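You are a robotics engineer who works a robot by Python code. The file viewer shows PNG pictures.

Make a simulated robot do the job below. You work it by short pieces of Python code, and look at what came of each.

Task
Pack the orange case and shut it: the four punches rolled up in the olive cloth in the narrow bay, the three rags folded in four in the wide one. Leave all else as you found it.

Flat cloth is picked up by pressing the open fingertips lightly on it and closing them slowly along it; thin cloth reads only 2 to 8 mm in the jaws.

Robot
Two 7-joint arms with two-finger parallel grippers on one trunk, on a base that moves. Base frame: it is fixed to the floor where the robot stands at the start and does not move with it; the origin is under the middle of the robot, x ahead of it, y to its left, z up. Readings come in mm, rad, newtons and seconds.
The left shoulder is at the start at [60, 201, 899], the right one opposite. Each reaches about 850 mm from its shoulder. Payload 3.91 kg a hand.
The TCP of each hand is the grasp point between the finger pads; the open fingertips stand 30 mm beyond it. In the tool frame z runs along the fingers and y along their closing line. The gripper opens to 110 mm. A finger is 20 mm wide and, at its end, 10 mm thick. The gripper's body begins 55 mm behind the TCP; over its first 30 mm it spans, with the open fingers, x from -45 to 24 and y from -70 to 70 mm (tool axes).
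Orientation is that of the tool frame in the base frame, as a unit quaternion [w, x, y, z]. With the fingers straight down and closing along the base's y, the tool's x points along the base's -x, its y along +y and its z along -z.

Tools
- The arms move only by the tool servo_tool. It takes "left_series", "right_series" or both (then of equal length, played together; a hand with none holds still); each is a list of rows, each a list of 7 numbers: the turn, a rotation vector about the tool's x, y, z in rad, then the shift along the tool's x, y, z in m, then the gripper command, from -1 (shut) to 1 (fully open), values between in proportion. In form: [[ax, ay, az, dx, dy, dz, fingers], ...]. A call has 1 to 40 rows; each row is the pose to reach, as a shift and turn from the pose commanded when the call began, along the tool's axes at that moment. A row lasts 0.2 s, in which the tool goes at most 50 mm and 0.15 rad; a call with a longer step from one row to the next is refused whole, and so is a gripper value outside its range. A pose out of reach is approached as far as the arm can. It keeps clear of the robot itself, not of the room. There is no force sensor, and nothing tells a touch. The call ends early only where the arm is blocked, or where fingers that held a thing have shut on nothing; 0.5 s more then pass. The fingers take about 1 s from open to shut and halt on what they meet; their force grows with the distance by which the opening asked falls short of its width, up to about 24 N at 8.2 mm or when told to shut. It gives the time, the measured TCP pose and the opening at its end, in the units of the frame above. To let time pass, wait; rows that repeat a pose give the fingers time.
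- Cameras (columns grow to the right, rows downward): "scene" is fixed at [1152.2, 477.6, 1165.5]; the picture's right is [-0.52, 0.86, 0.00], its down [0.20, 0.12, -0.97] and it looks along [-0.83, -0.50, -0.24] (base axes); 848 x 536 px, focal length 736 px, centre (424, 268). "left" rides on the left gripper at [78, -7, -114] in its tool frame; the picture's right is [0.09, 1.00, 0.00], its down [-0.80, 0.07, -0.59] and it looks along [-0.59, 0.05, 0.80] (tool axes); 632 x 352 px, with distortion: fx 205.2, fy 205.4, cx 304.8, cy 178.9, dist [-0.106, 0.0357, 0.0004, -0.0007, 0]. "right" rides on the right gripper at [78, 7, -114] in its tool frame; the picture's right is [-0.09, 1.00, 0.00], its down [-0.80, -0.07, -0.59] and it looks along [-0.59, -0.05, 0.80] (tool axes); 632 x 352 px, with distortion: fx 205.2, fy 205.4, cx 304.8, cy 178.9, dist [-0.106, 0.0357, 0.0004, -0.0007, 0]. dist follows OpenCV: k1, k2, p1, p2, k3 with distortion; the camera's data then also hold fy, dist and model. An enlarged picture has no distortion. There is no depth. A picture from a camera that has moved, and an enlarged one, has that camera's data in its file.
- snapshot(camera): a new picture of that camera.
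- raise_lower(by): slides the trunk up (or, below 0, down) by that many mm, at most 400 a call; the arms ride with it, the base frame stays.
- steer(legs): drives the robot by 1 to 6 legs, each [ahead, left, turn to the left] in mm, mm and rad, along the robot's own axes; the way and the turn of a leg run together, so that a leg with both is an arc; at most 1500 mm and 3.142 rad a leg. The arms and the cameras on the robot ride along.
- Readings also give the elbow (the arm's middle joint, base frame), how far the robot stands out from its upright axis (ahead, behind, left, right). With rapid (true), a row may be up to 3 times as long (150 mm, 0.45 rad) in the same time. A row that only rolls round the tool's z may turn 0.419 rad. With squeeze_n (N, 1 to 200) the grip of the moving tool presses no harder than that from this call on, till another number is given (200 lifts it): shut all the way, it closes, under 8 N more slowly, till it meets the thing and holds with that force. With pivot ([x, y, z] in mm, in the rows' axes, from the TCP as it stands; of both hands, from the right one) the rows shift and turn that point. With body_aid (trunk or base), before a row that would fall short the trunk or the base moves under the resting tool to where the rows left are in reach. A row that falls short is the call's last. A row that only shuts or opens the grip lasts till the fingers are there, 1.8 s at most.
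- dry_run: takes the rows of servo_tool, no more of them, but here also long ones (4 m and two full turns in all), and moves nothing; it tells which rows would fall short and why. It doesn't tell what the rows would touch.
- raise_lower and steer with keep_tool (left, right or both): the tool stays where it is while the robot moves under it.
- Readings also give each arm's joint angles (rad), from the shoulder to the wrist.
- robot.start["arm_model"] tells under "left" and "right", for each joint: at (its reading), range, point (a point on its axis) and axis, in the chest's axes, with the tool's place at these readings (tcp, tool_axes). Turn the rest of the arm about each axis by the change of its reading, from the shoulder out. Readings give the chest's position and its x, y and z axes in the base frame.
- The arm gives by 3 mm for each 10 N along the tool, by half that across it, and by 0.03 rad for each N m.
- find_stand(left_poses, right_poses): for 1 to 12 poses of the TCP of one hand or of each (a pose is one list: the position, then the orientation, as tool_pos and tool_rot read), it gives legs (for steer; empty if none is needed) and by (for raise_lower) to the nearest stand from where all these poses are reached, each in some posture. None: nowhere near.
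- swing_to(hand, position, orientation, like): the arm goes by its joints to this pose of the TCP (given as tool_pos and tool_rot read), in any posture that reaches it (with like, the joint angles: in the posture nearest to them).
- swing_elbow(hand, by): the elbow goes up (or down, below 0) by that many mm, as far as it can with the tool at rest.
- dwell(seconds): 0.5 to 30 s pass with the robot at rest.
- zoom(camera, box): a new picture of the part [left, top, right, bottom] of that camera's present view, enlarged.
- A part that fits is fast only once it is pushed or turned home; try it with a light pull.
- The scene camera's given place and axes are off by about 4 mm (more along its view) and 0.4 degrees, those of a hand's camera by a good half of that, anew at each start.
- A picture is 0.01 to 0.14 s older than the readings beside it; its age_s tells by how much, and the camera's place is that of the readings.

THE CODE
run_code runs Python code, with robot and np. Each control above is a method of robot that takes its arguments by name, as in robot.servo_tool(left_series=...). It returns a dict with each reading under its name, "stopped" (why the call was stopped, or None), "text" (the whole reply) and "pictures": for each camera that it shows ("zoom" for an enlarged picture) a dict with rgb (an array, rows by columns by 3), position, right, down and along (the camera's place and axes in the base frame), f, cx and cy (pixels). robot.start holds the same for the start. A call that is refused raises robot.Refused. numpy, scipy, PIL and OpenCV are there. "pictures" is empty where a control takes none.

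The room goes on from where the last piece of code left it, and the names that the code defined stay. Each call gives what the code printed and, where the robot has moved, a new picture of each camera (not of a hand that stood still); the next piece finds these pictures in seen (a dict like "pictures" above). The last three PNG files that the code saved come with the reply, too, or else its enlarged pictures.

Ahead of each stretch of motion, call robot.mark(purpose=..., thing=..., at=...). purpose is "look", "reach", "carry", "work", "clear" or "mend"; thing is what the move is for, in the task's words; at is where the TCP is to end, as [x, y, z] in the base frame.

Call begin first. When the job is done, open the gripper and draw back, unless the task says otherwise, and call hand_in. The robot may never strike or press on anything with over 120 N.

Request:
begin()

```text
The code runs in /workdir/runs/start0.
clock: 0.0
left_tool_pos: [415.9, 263.3, 1138.2]
left_tool_rot: [-0.001, 0.0, 1.0, 0.0]
left_gripper_width: 110.0
left_joint angles: [-0.232, 0.222, 0.04, 0.99, -0.382, 1.998, 0.126]
left_elbow: [133.0, 298.0, 1215.0]
right_tool_pos: [411.4, -171.6, 1132.3]
right_tool_rot: [0.001, 0.002, 1.0, 0.0]
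right_gripper_width: 110.0
right_joint angles: [-0.34, 0.271, 0.192, 1.056, -0.384, 1.972, 0.407]
right_elbow: [145.0, -285.0, 1215.0]
trunk travel left (down, up): [-343.0, 247.0]
robot x, y, heading: [-2.3, -1.1, -0.001]
stands out: [460.0, 290.0, 370.0, 360.0]
chest position: [1.4, 0.2, 898.7]
chest axes: [[1.0, 0.0, -0.0015], [0.0, 1.0, -0.0002], [0.0015, 0.0002, 1.0]]
at 0 s; pictures: scene, right, left
```

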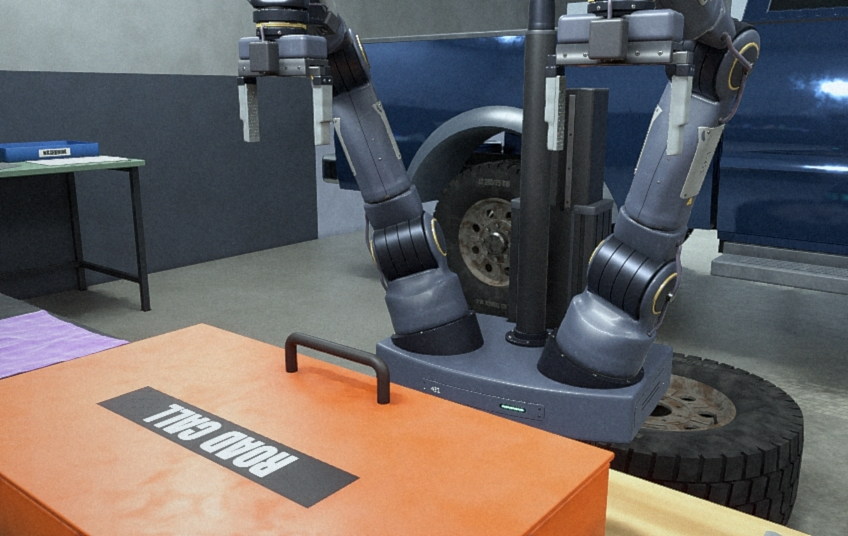

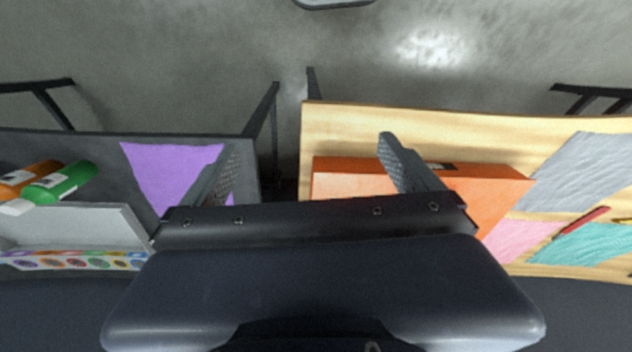

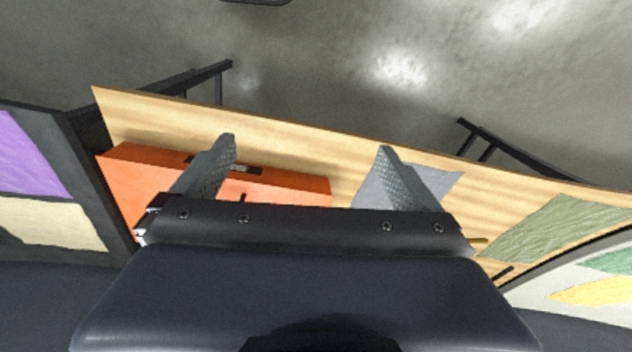

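```python
import json
for k,v in robot.start.items():
    if k=='pictures':
        for c,p in v.items():
            print(c,{a:(b if a!='rgb' else b.shape) for a,b in p.items()})
    else: print(k,v)
print([m for m in dir(robot) if not m.startswith('_')])
```

```text
stopped None
text clock: 0.0
left_tool_pos: [415.9, 263.3, 1138.2]
left_tool_rot: [-0.001, 0.0, 1.0, 0.0]
left_gripper_width: 110.0
left_joint angles: [-0.232, 0.222, 0.04, 0.99, -0.382, 1.998, 0.126]
left_elbow: [133.0, 298.0, 1215.0]
right_tool_pos: [411.4, -171.6, 1132.3]
right_tool_rot: [0.001, 0.002, 1.0, 0.0]
right_gripper_width: 110.0
right_joint angles: [-0.34, 0.271, 0.192, 1.056, -0.384, 1.972, 0.407]
right_elbow: [145.0, -285.0, 1215.0]
trunk travel left (down, up): [-343.0, 247.0]
robot x, y, heading: [-2.3, -1.1, -0.001]
stands out: [460.0, 290.0, 370.0, 360.0]
chest position: [1.4, 0.2, 898.7]
chest axes: [[1.0, 0.0, -0.0015], [0.0, 1.0, -0.0002], [0.0015, 0.0002, 1.0]]
clock 0.0
left_tool_pos [415.9, 263.3, 1138.2]
left_tool_rot [-0.001, 0.0, 1.0, 0.0]
left_gripper_width 110.0
left_joint angles [-0.232, 0.222, 0.04, 0.99, -0.382, 1.998, 0.126]
left_elbow [133.0, 298.0, 1215.0]
right_tool_pos [411.4, -171.6, 1132.3]
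right_tool_rot [0.001, 0.002, 1.0, 0.0]
right_gripper_width 110.0
right_joint angles [-0.34, 0.271, 0.192, 1.056, -0.384, 1.972, 0.407]
right_elbow [145.0, -285.0, 1215.0]
trunk travel left (down, up) [-343.0, 247.0]
robot x, y, heading [-2.3, -1.1, -0.001]
stands out [460.0, 290.0, 370.0, 360.0]
chest position [1.4, 0.2, 898.7]
chest axes [[1.0, 0.0, -0.0015], [0.0, 1.0, -0.0002], [0.0015, 0.0002, 1.0]]
scene {'position': array([1152.2,  477.6, 1165.5]), 'right': array([-0.5152,  0.857 ,  0.    ]), 'down': array([ 0.2039,  0.1226, -0.9713]), 'along': array([-0.8324, -0.5004, -0.2379]), 'f': 736.3, 'cx': 424.0, 'cy': 268.0, 'age_s': 0.04, 'rgb': (536, 848, 3)}
right {'position': array([ 333.2, -164.6, 1246.4]), 'right': array([0.0921, 0.9958, 0.0022]), 'down': array([ 0.799 , -0.0752,  0.5967]), 'along': array([ 0.5943, -0.0532, -0.8026]), 'f': 205.2, 'cx': 304.8, 'cy': 178.9, 'fy': 205.4, 'dist': array([-0.106 ,  0.0357,  0.0004, -0.0007,  0.    ]), 'model': 'radial', 'age_s': 0.038, 'rgb': (352, 632, 3)}
left {'position': array([ 338.2,  256.1, 1252.3]), 'right': array([-0.0884,  0.9961,  0.0014]), 'down': array([0.8016, 0.0703, 0.5938]), 'along': array([ 0.5913,  0.0535, -0.8046]), 'f': 205.2, 'cx': 304.8, 'cy': 178.9, 'fy': 205.4, 'dist': array([-0.106 ,  0.0357,  0.0004, -0.0007,  0.    ]), 'model': 'radial', 'age_s': 0.041, 'rgb': (352, 632, 3)}
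arm_model {'left': {'at': [-0.23248, 0.22235, 0.04084, 0.98943, -0.38188, 1.99927, 0.12514], 'range': [[-2.25147, 2.25147], [-1.46608, 2.05949], [-2.56563, 2.56563], [0.03491, 2.6529], [-2.86234, 2.86234], [-2.00713, 2.00713], [-3.00197, 3.00197]], 'point': [[58.9, 146.1, -150.8], [58.6, 201.3, 0.3], [80.3, 230.3, 95.1], [130.7, 298.1, 316.1], [220.7, 286.8, 357.7], [412.1, 262.8, 446.1], [412.2, 262.8, 376.1]], 'axis': [[-0.0014, 0.3427, 0.9394], [0.2309, 0.9142, -0.3332], [-0.2132, -0.2866, -0.9341], [0.2694, 0.9017, -0.3381], [-0.9019, 0.1132, -0.4168], [0.1242, 0.9923, 0.0007], [-0.0015, -0.0005, 1.0]], 'slides': [False, False, False, False, False, False, False], 'tcp': [412.4, 262.9, 241.1], 'tool_axes': [[-1.0, -0.0006, -0.0015], [-0.0006, 1.0, 0.0005], [0.0015, 0.0005, -1.0]]}, 'right': {'at': [-0.33999, 0.27088, 0.19129, 1.05575, -0.3845, 1.9717, 0.40753], 'range': [[-2.25147, 2.25147], [-1.46608, 2.05949], [-2.56563, 2.56563], [0.03491, 2.6529], [-2.86234, 2.86234], [-2.00713, 2.00713], [-3.00197, 3.00197]], 'point': [[58.9, -146.3, -150.9], [58.6, -201.6, 0.3], [84.1, -226.6, 95.2], [143.4, -285.0, 316.7], [227.7, -248.9, 356.1], [406.9, -172.2, 439.9], [407.3, -172.2, 369.9]], 'axis': [[0.0014, 0.3431, -0.9393], [-0.334, 0.8855, 0.3229], [0.2508, -0.2468, 0.9361], [-0.5007, 0.7945, 0.3436], [0.8446, 0.3613, 0.3951], [-0.3929, 0.9196, -0.0011], [0.0053, 0.0011, -1.0]], 'slides': [False, False, False, False, False, False, False], 'tcp': [408.0, -172.0, 234.9], 'tool_axes': [[-1.0, 0.0036, -0.0053], [0.0036, 1.0, 0.0011], [0.0053, 0.0011, -1.0]]}}
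['Refused', 'start']
at 0 s; pictures: none, as the robot has not moved
```

```python
from PIL import Image
r1=robot.zoom(camera='right',box=[440,90,632,290])
r2=robot.zoom(camera='left',box=[330,110,632,330])
r3=robot.zoom(camera='left',box=[60,70,380,290])
for r in (r1,r2,r3):
    print(r['text']); print({a:(b if a!='rgb' else b.shape) for a,b in r['pictures']['zoom'].items()})
```

```text
1.62 times; it has an f, cx and cy of its own
{'position': array([ 333.2, -164.6, 1246.4]), 'right': array([0.0921, 0.9958, 0.0022]), 'down': array([ 0.799 , -0.0752,  0.5967]), 'along': array([ 0.5943, -0.0532, -0.8026]), 'f': 332.7, 'cx': -72.1, 'cy': 156.5, 'age_s': 0.038, 'rgb': (351, 632, 3)}
1.48 times; it has an f, cx and cy of its own
{'position': array([ 338.2,  256.1, 1252.3]), 'right': array([-0.0884,  0.9961,  0.0014]), 'down': array([0.8016, 0.0703, 0.5938]), 'along': array([ 0.5913,  0.0535, -0.8046]), 'f': 302.7, 'cx': 49.1, 'cy': 109.4, 'age_s': 0.041, 'rgb': (351, 632, 3)}
1.49 times; it has an f, cx and cy of its own
{'position': array([ 338.2,  256.1, 1252.3]), 'right': array([-0.0884,  0.9961,  0.0014]), 'down': array([0.8016, 0.0703, 0.5938]), 'along': array([ 0.5913,  0.0535, -0.8046]), 'f': 305.2, 'cx': 454.3, 'cy': 174.1, 'age_s': 0.041, 'rgb': (351, 632, 3)}
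at 0 s; pictures: 002_zoom.png, 003_zoom.png, 004_zoom.png
```

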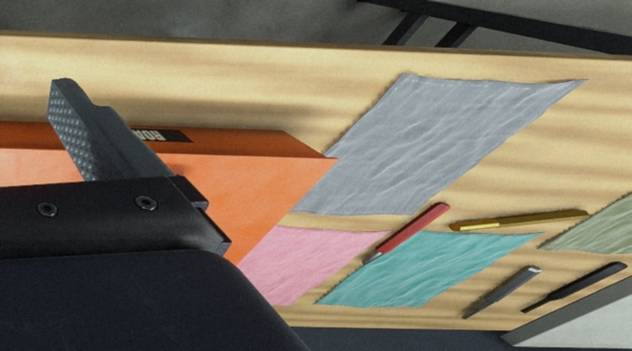

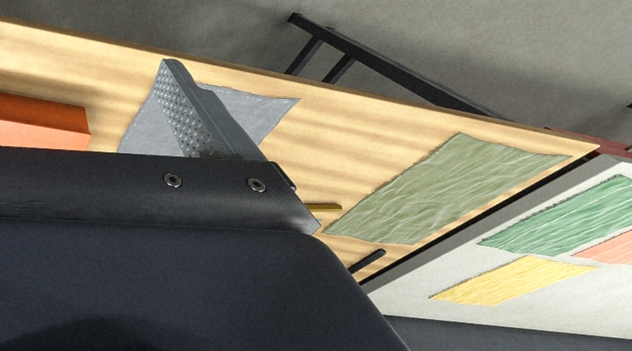

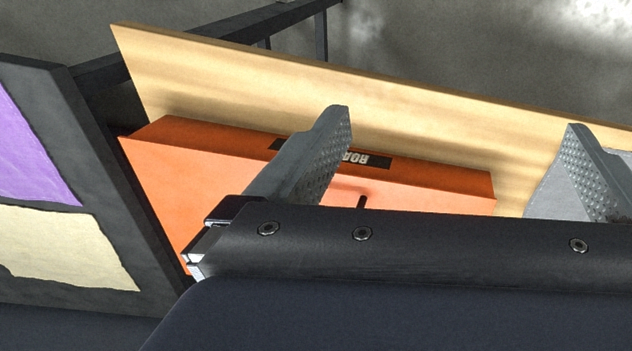

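```python
import cv2, numpy as np
from scipy.spatial.transform import Rotation as Rot
from PIL import Image, ImageDraw
np.set_printoptions(precision=1,suppress=True,linewidth=150)
def Kof(p):
    return np.array([[p['f'],0,p['cx']],[0,p.get('fy',p['f']),p['cy']],[0,0,1.]])
def Rc(p): return np.array([p['right'],p['down'],p['along']]).T
def ray(p,uv):
    uv=np.array(uv,float).reshape(-1,1,2)
    d=np.array(p['dist'],float) if 'dist' in p else np.zeros(5)
    n=cv2.undistortPointsIter(uv,Kof(p),d,None,None,(cv2.TERM_CRITERIA_COUNT|cv2.TERM_CRITERIA_EPS,100,1e-9)).reshape(-1,2)
    v=np.c_[n,np.ones(len(n))]@Rc(p).T
    return v/np.linalg.norm(v,axis=1,keepdims=True)
def onz(p,uv,z):
    v=ray(p,uv); o=np.array(p['position'],float)
    return o+v*((z-o[2])/v[:,2:3])
def proj(p,P):
    P=np.array(P,float).reshape(-1,3)
    c=(P-np.array(p['position']))@Rc(p)
    x=c[:,0]/c[:,2]; y=c[:,1]/c[:,2]
    if 'dist' in p:
        k1,k2,p1,p2,k3=p['dist']; r2=x*x+y*y
        s=1+k1*r2+k2*r2*r2+k3*r2**3
        x,y=x*s+2*p1*x*y+p2*(r2+2*x*x), y*s+p1*(r2+2*y*y)+2*p2*x*y
    uv=np.c_[p['f']*x+p['cx'],p.get('fy',p['f'])*y+p['cy']]
    uv[c[:,2]<=1]=-1e4
    return uv
def tri(*obs):
    A=np.zeros((3,3));b=np.zeros(3);L=[]
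    for p,uv in obs:
        v=ray(p,uv)[0];o=np.array(p['position'],float);M=np.eye(3)-np.outer(v,v);A+=M;b+=M@o;L.append((M,o))
    X=np.linalg.solve(A,b)
    return X,[round(float(np.linalg.norm(M@(X-o))),1) for M,o in L]
def ortho(p,z,xr,yr,s=1.0,grid=50):
    # image: up=+x, left=+y
    xs=np.arange(xr[1],xr[0],-1/s); ys=np.arange(yr[1],yr[0],-1/s)
    Y,X=np.meshgrid(ys,xs)
    uv=proj(p,np.c_[X.ravel(),Y.ravel(),np.full(X.size,z)]).astype(np.float32)
    im=cv2.remap(np.ascontiguousarray(p['rgb']),uv[:,0].reshape(X.shape),uv[:,1].reshape(X.shape),cv2.INTER_CUBIC)
    if grid:
        ov=im.copy()
        for x in range(int(np.ceil(xr[0]/grid))*grid,int(xr[1]),grid):
            r=int(round((xr[1]-x)*s)); cv2.line(ov,(0,r),(im.shape[1],r),(255,255,255),1)
        for y in range(int(np.ceil(yr[0]/grid))*grid,int(yr[1]),grid):
            c=int(round((yr[1]-y)*s)); cv2.line(ov,(c,0),(c,im.shape[0]),(255,255,255),1)
        im=cv2.addWeighted(im,0.75,ov,0.25,0)
        for x in range(int(np.ceil(xr[0]/grid))*grid,int(xr[1]),grid):
            r=int(round((xr[1]-x)*s)); cv2.putText(im,str(x),(2,r-2),0,0.38,(255,255,0),1,cv2.LINE_AA)
        for y in range(int(np.ceil(yr[0]/grid))*grid,int(yr[1]),grid):
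            c=int(round((yr[1]-y)*s)); cv2.putText(im,str(y),(c+2,12),0,0.38,(0,255,255),1,cv2.LINE_AA)
    return im
def save(im,n): Image.fromarray(im).save(n)
def crop(p,box,k=4,n=None):
    im=p['rgb'][box[1]:box[3],box[0]:box[2]]
    im=cv2.resize(im,None,fx=k,fy=k,interpolation=cv2.INTER_CUBIC)
    if n: save(im,n)
    return im
S0=robot.start['pictures']
Z1,Z2,Z3=[r['pictures']['zoom'] for r in (r1,r2,r3)]
print('bench corner',tri((S0['right'],(303,101)),(Z3,(110,25))))
print('grey corner',tri((Z1,(588,79)),(Z2,(300,99))))
print('case top near right',tri((S0['scene'],(202,323)),(Z3,(117,137))))
print('case top near left',tri((S0['scene'],(613,455)),(Z1,(337,158))))
print('case bottom near left',tri((Z2,(86,107)),(Z1,(284,131))))
print('olive corner',tri((Z2,(323,233)),(Z1,(537,249))))
```

```text
bench corner (array([ 453.6, -178.2,  820.6]), [2.4, 2.4])
grey corner (array([600.1, 719.8, 817.8]), [2.8, 2.8])
case top near right (array([ 578.2, -172.4,  896.1]), [0.2, 0.2])
case top near left (array([643.6, 341.5, 898.3]), [3.4, 3.4])
case bottom near left (array([650.1, 350.1, 817.4]), [2.7, 2.7])
olive corner (array([1010.6, 1042.1,  807. ]), [3.7, 3.7])
at 0 s; pictures: none, as the robot has not moved
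```

```python
save(ortho(S0['right'],815,(300,1500),(-800,1700),0.55,100),'o_r.png')
save(ortho(S0['left'],815,(300,1500),(-800,1700),0.55,100),'o_l.png')
save(ortho(S0['scene'],897,(450,1100),(-300,500),1.2,50),'o_s.png')
```

```text
at 0 s; pictures: o_r.png, o_l.png, o_s.png
```

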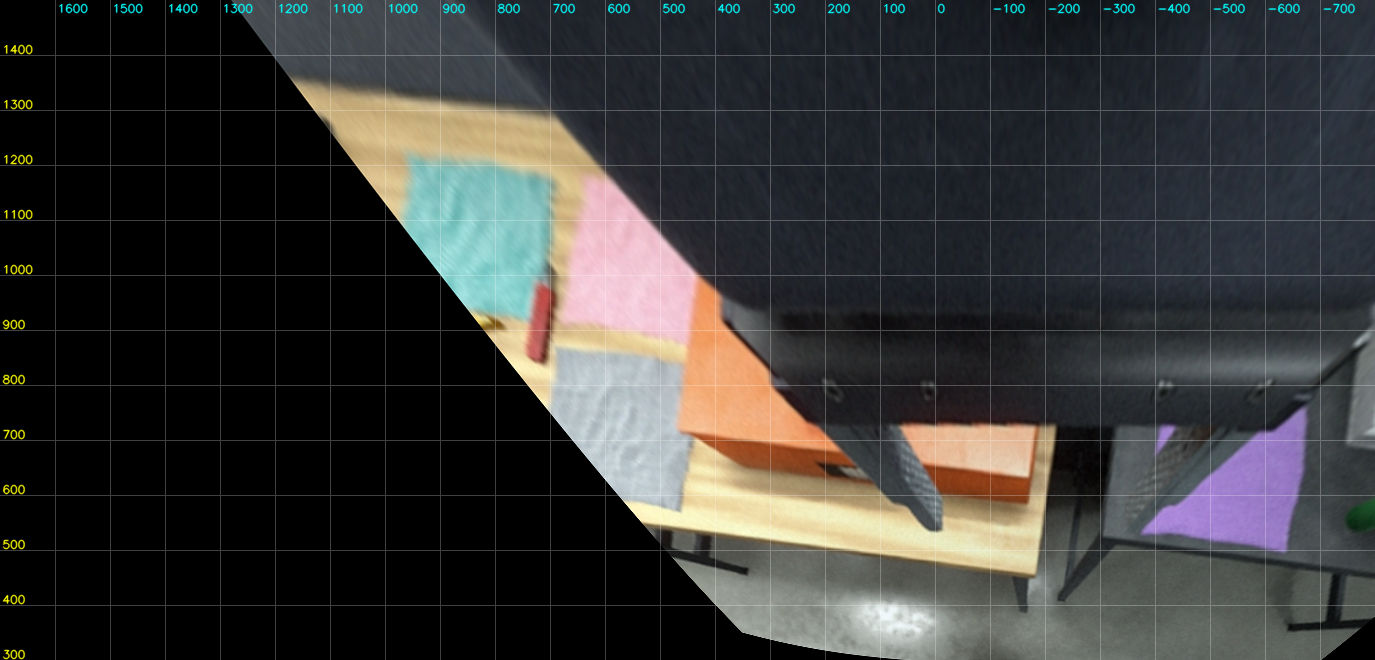

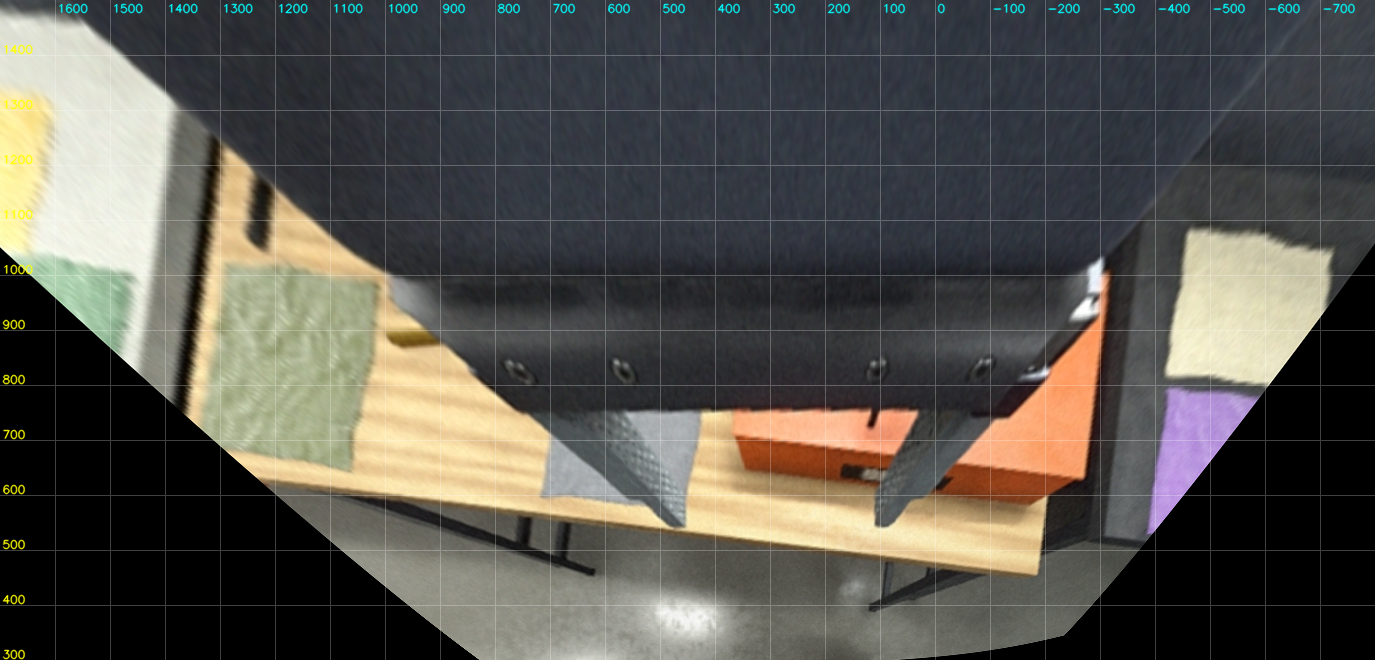

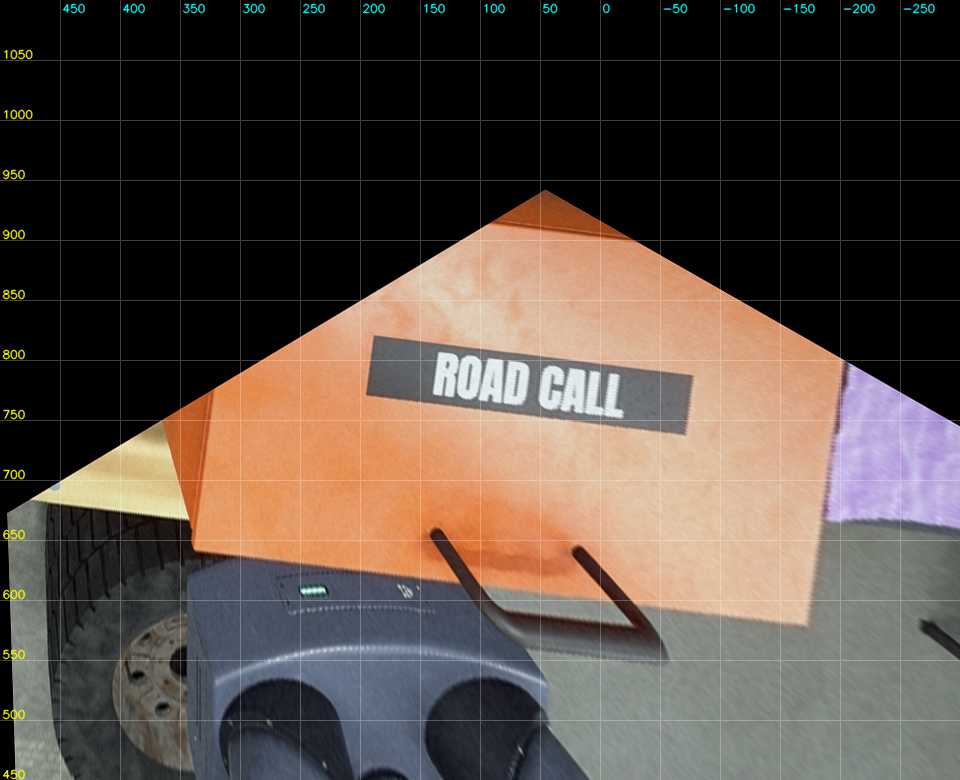

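```python
r4=robot.zoom(camera='scene',box=[250,300,430,420]); Z4=r4['pictures']['zoom']
r5=robot.zoom(camera='right',box=[220,0,420,120]); Z5=r5['pictures']['zoom']
r6=robot.zoom(camera='left',box=[120,0,340,120]); Z6=r6['pictures']['zoom']
```

```text
at 0 s; pictures: 005_zoom.png, 006_zoom.png, 007_zoom.png
```

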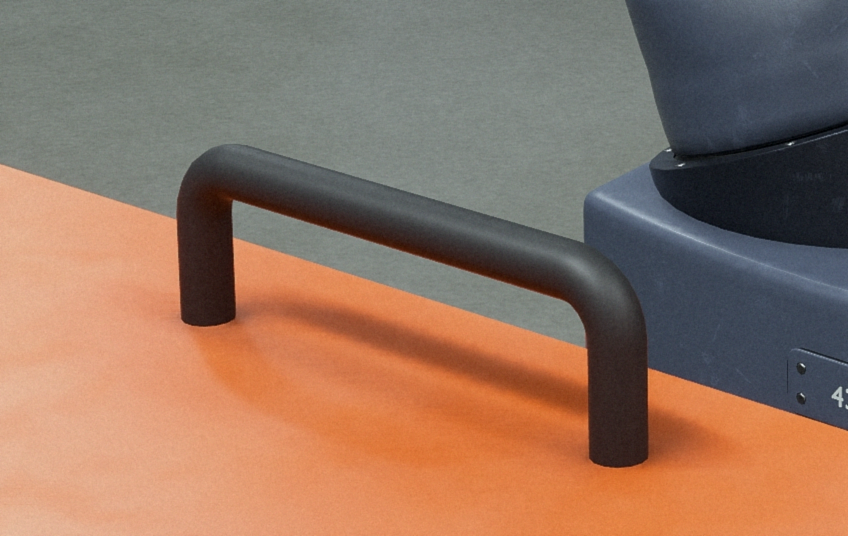

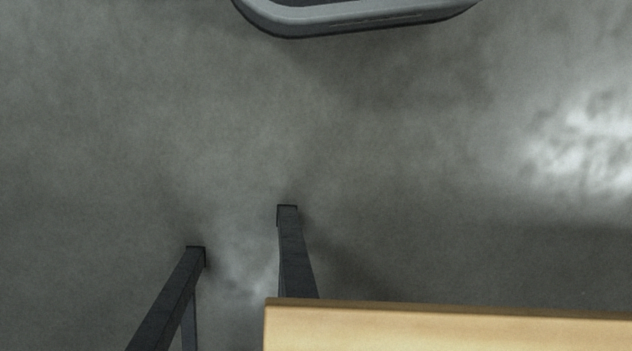

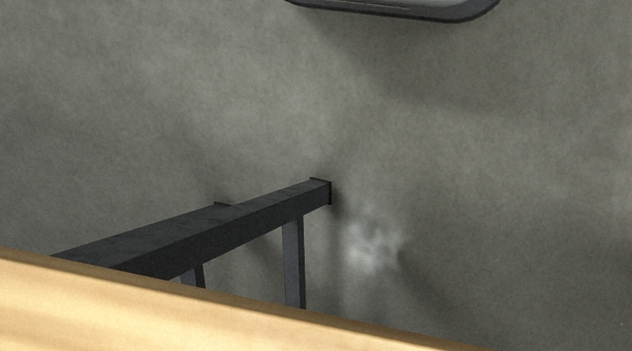

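```python
ZL=897.
pA=onz(Z4,(208,318),ZL)[0]; pB=onz(Z4,(618,458),ZL)[0]
print('posts',pA,pB,np.linalg.norm(pA-pB), np.degrees(np.arctan2((pB-pA)[0],(pB-pA)[1])))
mid=(pA+pB)/2
for h in (30,35,38,40,42,45): print(h,proj(Z4,mid+[0,0,h]))
print('dia',59/Z4['f']*np.dot(pB-Z4['position'],Z4['along']))
print('leg foot',onz(Z5,(287,205),0),onz(Z6,(330,180),0),onz(Z6,(330,205),0))
print('left leg foot',onz(Z2,(293,14),0), onz(S0['right'],(553,86),0))
for z in (0,100,200,300): print(z,onz(Z5,[(235,0),(285,38),(450,20),(478,0)],z)[:,:2].ravel(),onz(Z6,[(288,0),(310,9),(462,23),(498,0)],z)[:,:2].ravel())
print(onz(S0['scene'],[(202,323),(613,455),(0,472),(60,514),(530,528)],ZL))
```

```text
posts [641.6  20.1 897. ] [656.5 138.1 897. ] 118.91244914303692 7.206205148960089
30 [[398.1 248. ]]
35 [[397.4 225. ]]
38 [[397.  211.1]]
40 [[396.7 201.9]]
42 [[396.4 192.6]]
45 [[396.  178.7]]
dia 11.594958888570071
leg foot [[ 494.8 -144.9    0. ]] [[ 485.6 -127.1    0. ]] [[ 530.1 -132.8    0. ]]
left leg foot [[ 676.3 1310.3    0. ]] [[ 703.2 1302.5    0. ]]
0 [ 180.5 -210.2  237.1 -129.1  239.9  157.6  218.5  202.5] [ 224.9 -164.1  233.1 -128.6  228.   131.3  193.2  191.9]
100 [ 192.7 -206.6  244.8 -132.   247.3  131.7  227.7  173. ] [ 233.9 -130.6  241.5  -97.9  236.8  141.2  204.8  197. ]
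200 [ 205.  -202.9  252.5 -134.8  254.8  105.9  236.9  143.6] [243.  -97.  249.9 -67.1 245.6 151.2 216.4 202.2]
300 [ 217.2 -199.2  260.2 -137.7  262.3   80.   246.1  114.1] [252.  -63.5 258.3 -36.4 254.4 161.2 228.  207.3]
[[ 579.8 -170.7  897. ]
 [ 646.4  339.5  897. ]
 [ 898.4  -30.8  897. ]
 [ 908.9   56.   897. ]
 [ 766.4  323.3  897. ]]
at 0 s; pictures: none, as the robot has not moved
```

```python
from scipy.optimize import least_squares
from scipy.spatial.transform import Slerp
TH=np.radians(-7.2); O=np.array([454.,-178.,0])
RB=Rot.from_euler('z',TH).as_matrix()   # bench axes u,v,z in base
def W(b): return O+np.array(b,float)@RB.T
def B(w): return (np.array(w,float)-O)@RB
def q2R(q): return Rot.from_quat([q[1],q[2],q[3],q[0]]).as_matrix()
def R2q(R):
    q=Rot.from_matrix(R).as_quat(); return [q[3],q[0],q[1],q[2]]
RDOWN=np.diag([-1.,1,-1])
def rz(a): return Rot.from_euler('z',a,degrees=True).as_matrix()
def ry(a): return Rot.from_euler('y',a,degrees=True).as_matrix()
def rx(a): return Rot.from_euler('x',a,degrees=True).as_matrix()
def ori(yaw=0,fwd=0,side=0):
    # bench frame: yaw about z first, then fingers lean forward(+u) by fwd, toward +v by side
    return rx(side)@ry(-fwd)@rz(yaw)@RDOWN
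AM=robot.start['arm_model']
def fk(h,q,full=False):
    m=AM[h]; R=np.eye(3); t=np.zeros(3); pts=[]; axs=[]
    for i in range(7):
        a=np.array(m['axis'][i]); a=a/np.linalg.norm(a); p=np.array(m['point'][i])
        pts.append(R@p+t); axs.append(R@a)
        d=q[i]-m['at'][i]; Kx=np.array([[0,-a[2],a[1]],[a[2],0,-a[0]],[-a[1],a[0],0]])
        Ri=np.eye(3)+np.sin(d)*Kx+(1-np.cos(d))*Kx@Kx
        t=R@(p-Ri@p)+t; R=R@Ri
    P=R@np.array(m['tcp'])+t; T=R@np.array(m['tool_axes']).T
    return (P,T,np.array(pts),np.array(axs)) if full else (P,T)
def ik(h,P,T,q0,it=60):
    rg=np.array(AM[h]['range']); q=np.array(q0,float); mid=rg.mean(1); half=(rg[:,1]-rg[:,0])/2
    for k in range(it):
        p,t,pts,axs=fk(h,q,True)
        e=np.r_[(P-p)/300,Rot.from_matrix(T@t.T).as_rotvec()]
        J=np.r_[np.cross(axs,p-pts).T/300,axs.T]
        Ji=J.T@np.linalg.inv(J@J.T+1e-3*np.eye(6))
        g=-((q-mid)/half)**5*0.15
        dq=Ji@e+(np.eye(7)-Ji@J)@g*(k<it-10)
        dq*=min(1,0.3/max(1e-9,np.abs(dq).max()))
        q=np.clip(q+dq,rg[:,0]+0.02,rg[:,1]-0.02)
    p,t,pts,axs=fk(h,q,True)
    return q,np.linalg.norm(P-p),np.linalg.norm(Rot.from_matrix(T@t.T).as_rotvec()),np.minimum(q-rg[:,0],rg[:,1]-q).min(),pts[3]
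def chk(h,stand,poses,q0=None,verbose=True):
    # stand=(u,v,chest z[,yaw deg]) ; poses in bench frame
    q=np.array(AM[h]['at'] if q0 is None else q0); c=np.array(stand[:3],float); Y=rz(stand[3] if len(stand)>3 else 0); out=[]
    for P,T in poses:
        q,ep,er,mg,el=ik(h,Y.T@(np.array(P,float)-c),Y.T@T,q)
        out.append((ep,er,mg,q[3]))
        if verbose: print(np.round(P),'err %.1f %.3f margin %.2f'%(ep,er,mg),' '.join('%.2f'%x for x in q),'elbow',np.round(Y@el+c))
    return out
print('chest corners',onz(S0['scene'],[(633,415),(378,345),(672,348),(500,385)],745))
print('robot in bench',B([-2.3,-1.1,0]), 'handle',B(mid+[0,0,38]))
HINGE=np.array([423.,280,895]); HB=np.array([161.,280,935])
def lidpt(phi,p=HB): return HINGE+ry(phi)@(p-HINGE)
for stand in [(-150,600,1130),(-120,650,1140)]:
  for yaw in (90,-90):
    print(stand,yaw)
    chk('right',stand,[(lidpt(f),ori(yaw,20-20*f/105,-15)) for f in (0,20,40,60,80,95,105)])
print(robot.dry_run(right_series=[[0,0,0,0,0,0.01,1]])['text'])
```

```text
chest corners [[ 238.8  251.   745. ]
 [ 187.4 -192.7  745. ]
 [ -52.3  234.6  745. ]
 [ 237.6   56.9  745. ]]
robot in bench [-474.9  118.3    0. ] handle [161.3 279.5 935. ]
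(-150, 600, 1130) 90
[161. 280. 935.] err 0.0 0.000 margin 0.12 0.46 0.36 0.12 2.54 -2.20 0.55 0.09 elbow [  14.  240. 1410.]
[ 190.  280. 1022.] err 0.0 0.000 margin 0.29 0.25 0.07 0.10 2.36 -1.14 0.60 -0.87 elbow [ -68.  277. 1445.]
[ 248.  280. 1094.] err 0.0 0.000 margin 0.61 0.19 0.10 0.17 2.04 -0.80 0.91 -1.18 elbow [ -60.  277. 1444.]
[ 327.  280. 1142.] err 0.0 0.000 margin 0.83 0.11 0.29 0.17 1.64 -0.72 1.18 -1.30 elbow [   4.  277. 1431.]
[ 417.  280. 1160.] err 0.0 0.000 margin 0.62 -0.01 0.58 0.04 1.15 -0.65 1.39 -1.44 elbow [  92.  302. 1397.]
[ 486.  280. 1153.] err 0.0 0.000 margin 0.44 -0.06 0.87 -0.11 0.66 -0.52 1.57 -1.60 elbow [ 167.  339. 1340.]
[ 529.  280. 1138.] err 72.1 0.238 margin 0.02 -0.00 1.32 -0.16 0.05 -0.50 1.94 -1.81 elbow [ 236.  370. 1210.]
(-150, 600, 1130) -90
[161. 280. 935.] err 0.0 0.000 margin 0.12 1.36 0.75 1.19 2.54 -2.01 1.10 2.80 elbow [ -44.  102. 1286.]
[ 190.  280. 1022.] err 0.0 0.000 margin 0.29 1.17 0.15 1.07 2.36 -1.24 0.71 2.35 elbow [ -73.  241. 1429.]
[ 248.  280. 1094.] err 0.0 0.000 margin 0.61 0.87 0.15 0.91 2.04 -0.91 0.99 2.04 elbow [ -60.  248. 1431.]
[ 327.  280. 1142.] err 0.0 0.000 margin 0.73 0.48 0.34 0.64 1.64 -0.87 1.28 1.94 elbow [   7.  241. 1412.]
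[ 417.  280. 1160.] err 0.0 0.000 margin 0.57 0.12 0.59 0.27 1.15 -0.77 1.44 1.76 elbow [  94.  280. 1387.]
[ 486.  280. 1153.] err 0.0 0.000 margin 0.43 -0.04 0.87 -0.03 0.66 -0.59 1.58 1.56 elbow [ 167.  333. 1338.]
[ 529.  280. 1138.] err 70.5 0.235 margin 0.02 -0.01 1.32 -0.10 0.05 -0.55 1.93 1.33 elbow [ 236.  371. 1211.]
(-120, 650, 1140) 90
[161. 280. 935.] err 0.0 0.000 margin 0.11 1.06 0.34 0.44 2.54 -2.40 0.52 -0.03 elbow [  -6.  246. 1406.]
[ 190.  280. 1022.] err 0.0 0.000 margin 0.26 0.77 0.01 0.36 2.39 -1.15 0.45 -1.08 elbow [ -60.  331. 1457.]
[ 248.  280. 1094.] err 0.0 0.000 margin 0.56 0.67 0.01 0.45 2.10 -0.78 0.81 -1.37 elbow [ -58.  330. 1457.]
[ 327.  280. 1142.] err 0.0 0.000 margin 0.87 0.54 0.22 0.50 1.72 -0.79 1.14 -1.37 elbow [   2.  299. 1437.]
[ 417.  280. 1160.] err 0.0 0.000 margin 0.63 0.30 0.50 0.35 1.27 -0.80 1.37 -1.43 elbow [  93.  302. 1403.]
[ 486.  280. 1153.] err 0.0 0.000 margin 0.51 0.12 0.75 0.13 0.86 -0.70 1.50 -1.57 elbow [ 167.  337. 1363.]
[ 529.  280. 1138.] err 0.0 0.000 margin 0.38 0.06 0.99 -0.03 0.46 -0.58 1.63 -1.70 elbow [ 221.  368. 1308.]
(-120, 650, 1140) -90
[161. 280. 935.] err 0.0 0.000 margin 0.11 1.72 0.75 1.26 2.54 -2.10 0.96 2.60 elbow [ -95.  150. 1296.]
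[ 190.  280. 1022.] err 0.0 0.000 margin 0.26 1.89 0.30 1.63 2.39 -1.38 0.76 2.23 elbow [ -93.  248. 1411.]
[ 248.  280. 1094.] err 0.0 0.000 margin 0.56 1.32 0.03 1.12 2.10 -0.80 0.82 1.80 elbow [ -59.  323. 1454.]
[ 327.  280. 1142.] err 0.0 0.000 margin 0.79 0.83 0.28 0.87 1.72 -0.89 1.21 1.85 elbow [   2.  272. 1422.]
[ 417.  280. 1160.] err 0.0 0.000 margin 0.60 0.38 0.52 0.48 1.27 -0.86 1.41 1.74 elbow [  93.  290. 1396.]
[ 486.  280. 1153.] err 0.0 0.000 margin 0.51 0.13 0.75 0.14 0.86 -0.71 1.50 1.57 elbow [ 167.  336. 1362.]
[ 529.  280. 1138.] err 0.0 0.000 margin 0.39 0.05 0.99 -0.07 0.46 -0.55 1.62 1.43 elbow [ 221.  371. 1309.]
every row is in reach
at 0 s; pictures: scene
```

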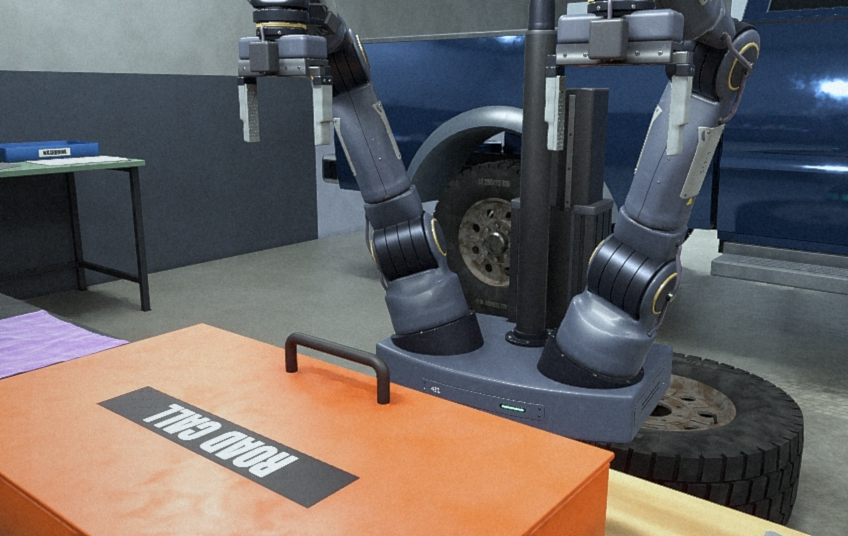

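```python
ST={'last':robot.start}
def upd(r):
    ST['last']=r
    return r
def meas(h,r=None):
    r=r or ST['last']
    return B(r[h+'_tool_pos']), RB.T@q2R(r[h+'_tool_rot'])
def stand_now():
    r=ST['last']; x,y,a=r['robot x, y, heading']; b=B([x,y,0])
    return np.array([b[0],b[1],r['chest position'][2],np.degrees(a-TH)])
def leg_to(u,v,yaw=0):
    x,y,a=ST['last']['robot x, y, heading']; t=W([u,v,0])[:2]-[x,y]
    d=rz(-np.degrees(a))[:2,:2]@t; th=TH+np.radians(yaw)-a
    if abs(th)>1e-3:
        V=np.array([[np.sin(th),-(1-np.cos(th))],[1-np.cos(th),np.sin(th)]])/th; d=np.linalg.solve(V,d)
    return [float(d[0]),float(d[1]),float(th)]
def show(r=None):
    r=r or ST['last']
    print('t',r['clock'],'stopped',r['stopped'],'stand',stand_now())
    for h in ('left','right'):
        p,T=meas(h,r); print(' ',h,p,'z',np.round(T[:,2],2).tolist(),'y',np.round(T[:,1],2).tolist(),'w',r[h+'_gripper_width'],'q',r[h+'_joint angles'])
def mark(purpose,thing,atb): robot.mark(purpose=purpose,thing=thing,at=[float(x) for x in W(atb)])
def bp(p):
    # picture with its camera in the bench frame
    q=dict(p); q['position']=B(p['position'])
    for k in ('right','down','along'): q[k]=RB.T@np.array(p[k])
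    return q
print('tyre',B(onz(S0['scene'],[(800,410),(700,470),(620,450)],200)))
mark('reach','lid of the orange case',HB)
r=upd(robot.raise_lower(by=235)); show()
PA={h:bp(robot.snapshot(camera=h)['pictures'][h]) for h in ('left','right')}
r=upd(robot.steer(legs=[leg_to(-120,660)])); print(r['text']); show()
```

```text
tyre [[-1757.6   349.3   200. ]
 [-1196.    228.9   200. ]
 [-1170.2    20.3   200. ]]
t 3.3 stopped None stand [-474.9  118.3 1133.9    7.1]
  left [ -92.6  433.2 1372.1] z [-0.0, -0.0, -1.0] y [-0.13, 0.99, 0.0] w 110.0 q [-0.229, 0.222, 0.044, 0.995, -0.382, 1.997, 0.126]
  right [ -42.9    0.7 1366.2] z [0.0, 0.0, -1.0] y [-0.12, 0.99, 0.0] w 110.0 q [-0.34, 0.269, 0.188, 1.063, -0.382, 1.969, 0.408]
clock: 7.3
left_tool_pos: [847.7, 725.4, 1372.7]
left_tool_rot: [-0.002, 0.054, 0.999, 0.0]
left_gripper_width: 110.0
left_joint angles: [-0.23, 0.223, 0.044, 0.99, -0.382, 1.998, 0.126]
left_elbow: [569.0, 791.0, 1450.0]
right_tool_pos: [796.2, 293.6, 1367.0]
right_tool_rot: [0.0, 0.056, 0.998, 0.0]
right_gripper_width: 110.0
right_joint angles: [-0.342, 0.271, 0.19, 1.056, -0.384, 1.972, 0.407]
right_elbow: [519.0, 210.0, 1450.0]
trunk travel left (down, up): [-578.0, 12.0]
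robot x, y, heading: [406.8, 506.4, -0.106]
stands out: [460.0, 290.0, 370.0, 360.0]
chest position: [407.0, 508.4, 1133.8]
chest axes: [[0.9942, -0.1078, -0.0017], [0.1078, 0.9942, -0.0003], [0.0017, 0.0001, 1.0]]
t 7.3 stopped None stand [-132.6  673.1 1133.8    1.1]
  left [ 277.4  945.6 1372.7] z [-0.0, -0.0, -1.0] y [-0.02, 1.0, -0.0] w 110.0 q [-0.23, 0.223, 0.044, 0.99, -0.382, 1.998, 0.126]
  right [ 280.4  510.8 1367. ] z [0.0, 0.0, -1.0] y [-0.01, 1.0, 0.0] w 110.0 q [-0.342, 0.271, 0.19, 1.056, -0.384, 1.972, 0.407]
at 7 s; pictures: scene, right, left
```

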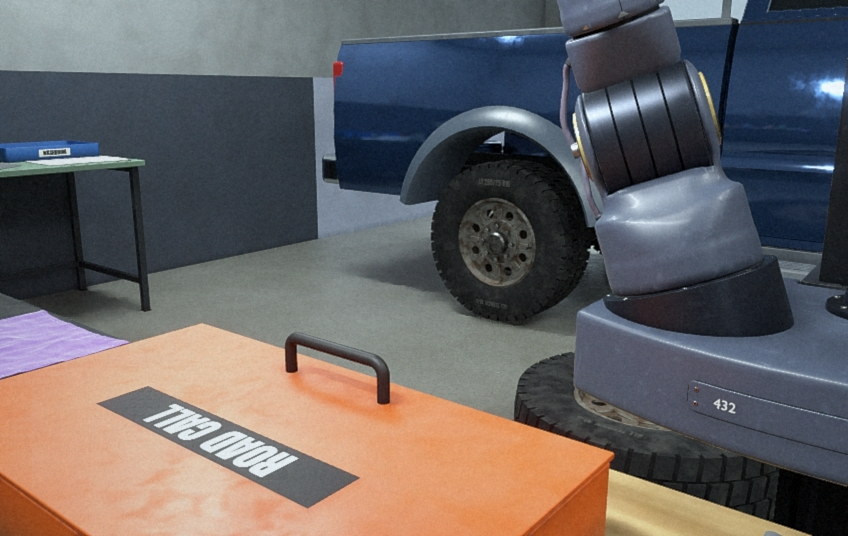

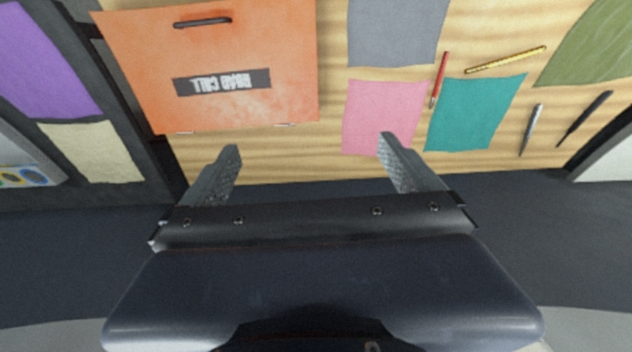

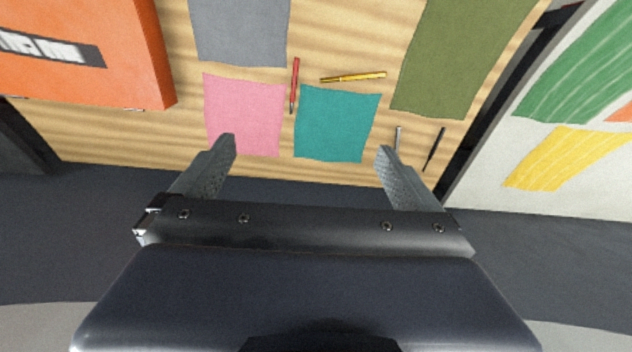

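```python
PB={h:bp(seen[h]) for h in seen}
def zm(cam,box):
    return bp(robot.zoom(camera=cam,box=[int(x) for x in box])['pictures']['zoom'])
def zmat(cam,p,pts,pad=6):
    uv=proj(p,pts); lo=np.maximum(uv.min(0)-pad,0); hi=np.minimum(uv.max(0)+pad,[p['rgb'].shape[1],p['rgb'].shape[0]])
    return zm(cam,[lo[0],lo[1],hi[0],hi[1]])
def mosaic(cam,z,ur,vr,s=1.5,tile=220,grid=50,p=None):
    p=p or bp(robot.snapshot(camera=cam)['pictures'][cam])
    nu=max(1,int(round((ur[1]-ur[0])/tile))); nv=max(1,int(round((vr[1]-vr[0])/tile)))
    xs=np.arange(ur[1],ur[0],-1/s); ys=np.arange(vr[1],vr[0],-1/s); Y,X=np.meshgrid(ys,xs)
    P=np.c_[X.ravel(),Y.ravel(),np.full(X.size,z)]
    def rm(q):
        uv=proj(q,P).astype(np.float32); H,Wd=q['rgb'].shape[:2]
        ok=((uv[:,0]>0)&(uv[:,0]<Wd-1)&(uv[:,1]>0)&(uv[:,1]<H-1)).reshape(X.shape)
        return cv2.remap(np.ascontiguousarray(q['rgb']),uv[:,0].reshape(X.shape),uv[:,1].reshape(X.shape),cv2.INTER_LINEAR),ok
    im,ok0=rm(p)
    ue=np.linspace(*ur,nu+1); ve=np.linspace(*vr,nv+1)
    for i in range(nu):
        for j in range(nv):
            m=(X>=ue[i])&(X<=ue[i+1])&(Y>=ve[j])&(Y<=ve[j+1])&ok0
            if m.sum()<50: continue
            try: q=zmat(cam,p,P[m.ravel()][::37],3)
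            except robot.Refused as e: continue
            a,ok=rm(q); m&=ok; im[m]=a[m]
    raw=im.copy()
    return gridon(im,ur,vr,s,grid),raw
def gridon(im,xr,yr,s,grid=50):
    ov=im.copy()
    for x in range(int(np.ceil(xr[0]/grid))*grid,int(xr[1]),grid):
        r=int(round((xr[1]-x)*s)); cv2.line(ov,(0,r),(im.shape[1],r),(255,255,255),1)
    for y in range(int(np.ceil(yr[0]/grid))*grid,int(yr[1]),grid):
        c=int(round((yr[1]-y)*s)); cv2.line(ov,(c,0),(c,im.shape[0]),(255,255,255),1)
    im=cv2.addWeighted(im,0.75,ov,0.25,0)
    for x in range(int(np.ceil(xr[0]/grid))*grid,int(xr[1]),grid):
        r=int(round((xr[1]-x)*s)); cv2.putText(im,str(x),(2,r-2),0,0.4,(0,0,0),2,cv2.LINE_AA); cv2.putText(im,str(x),(2,r-2),0,0.4,(255,255,0),1,cv2.LINE_AA)
    for y in range(int(np.ceil(yr[0]/grid))*grid,int(yr[1]),grid):
        c=int(round((yr[1]-y)*s)); cv2.putText(im,str(y),(c+2,12),0,0.4,(0,0,0),2,cv2.LINE_AA); cv2.putText(im,str(y),(c+2,12),0,0.4,(0,255,255),1,cv2.LINE_AA)
    return im
a,MA=mosaic('left',818,(120,760),(560,1620),1.4); save(a,'m1.png')
a,MB=mosaic('right',818,(120,760),(560,1620),1.4); save(a,'m2.png')
a,_=mosaic('right',897,(100,480),(0,560),2); save(a,'m3.png')
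```

```text
at 7 s; pictures: m1.png, m2.png, m3.png
```

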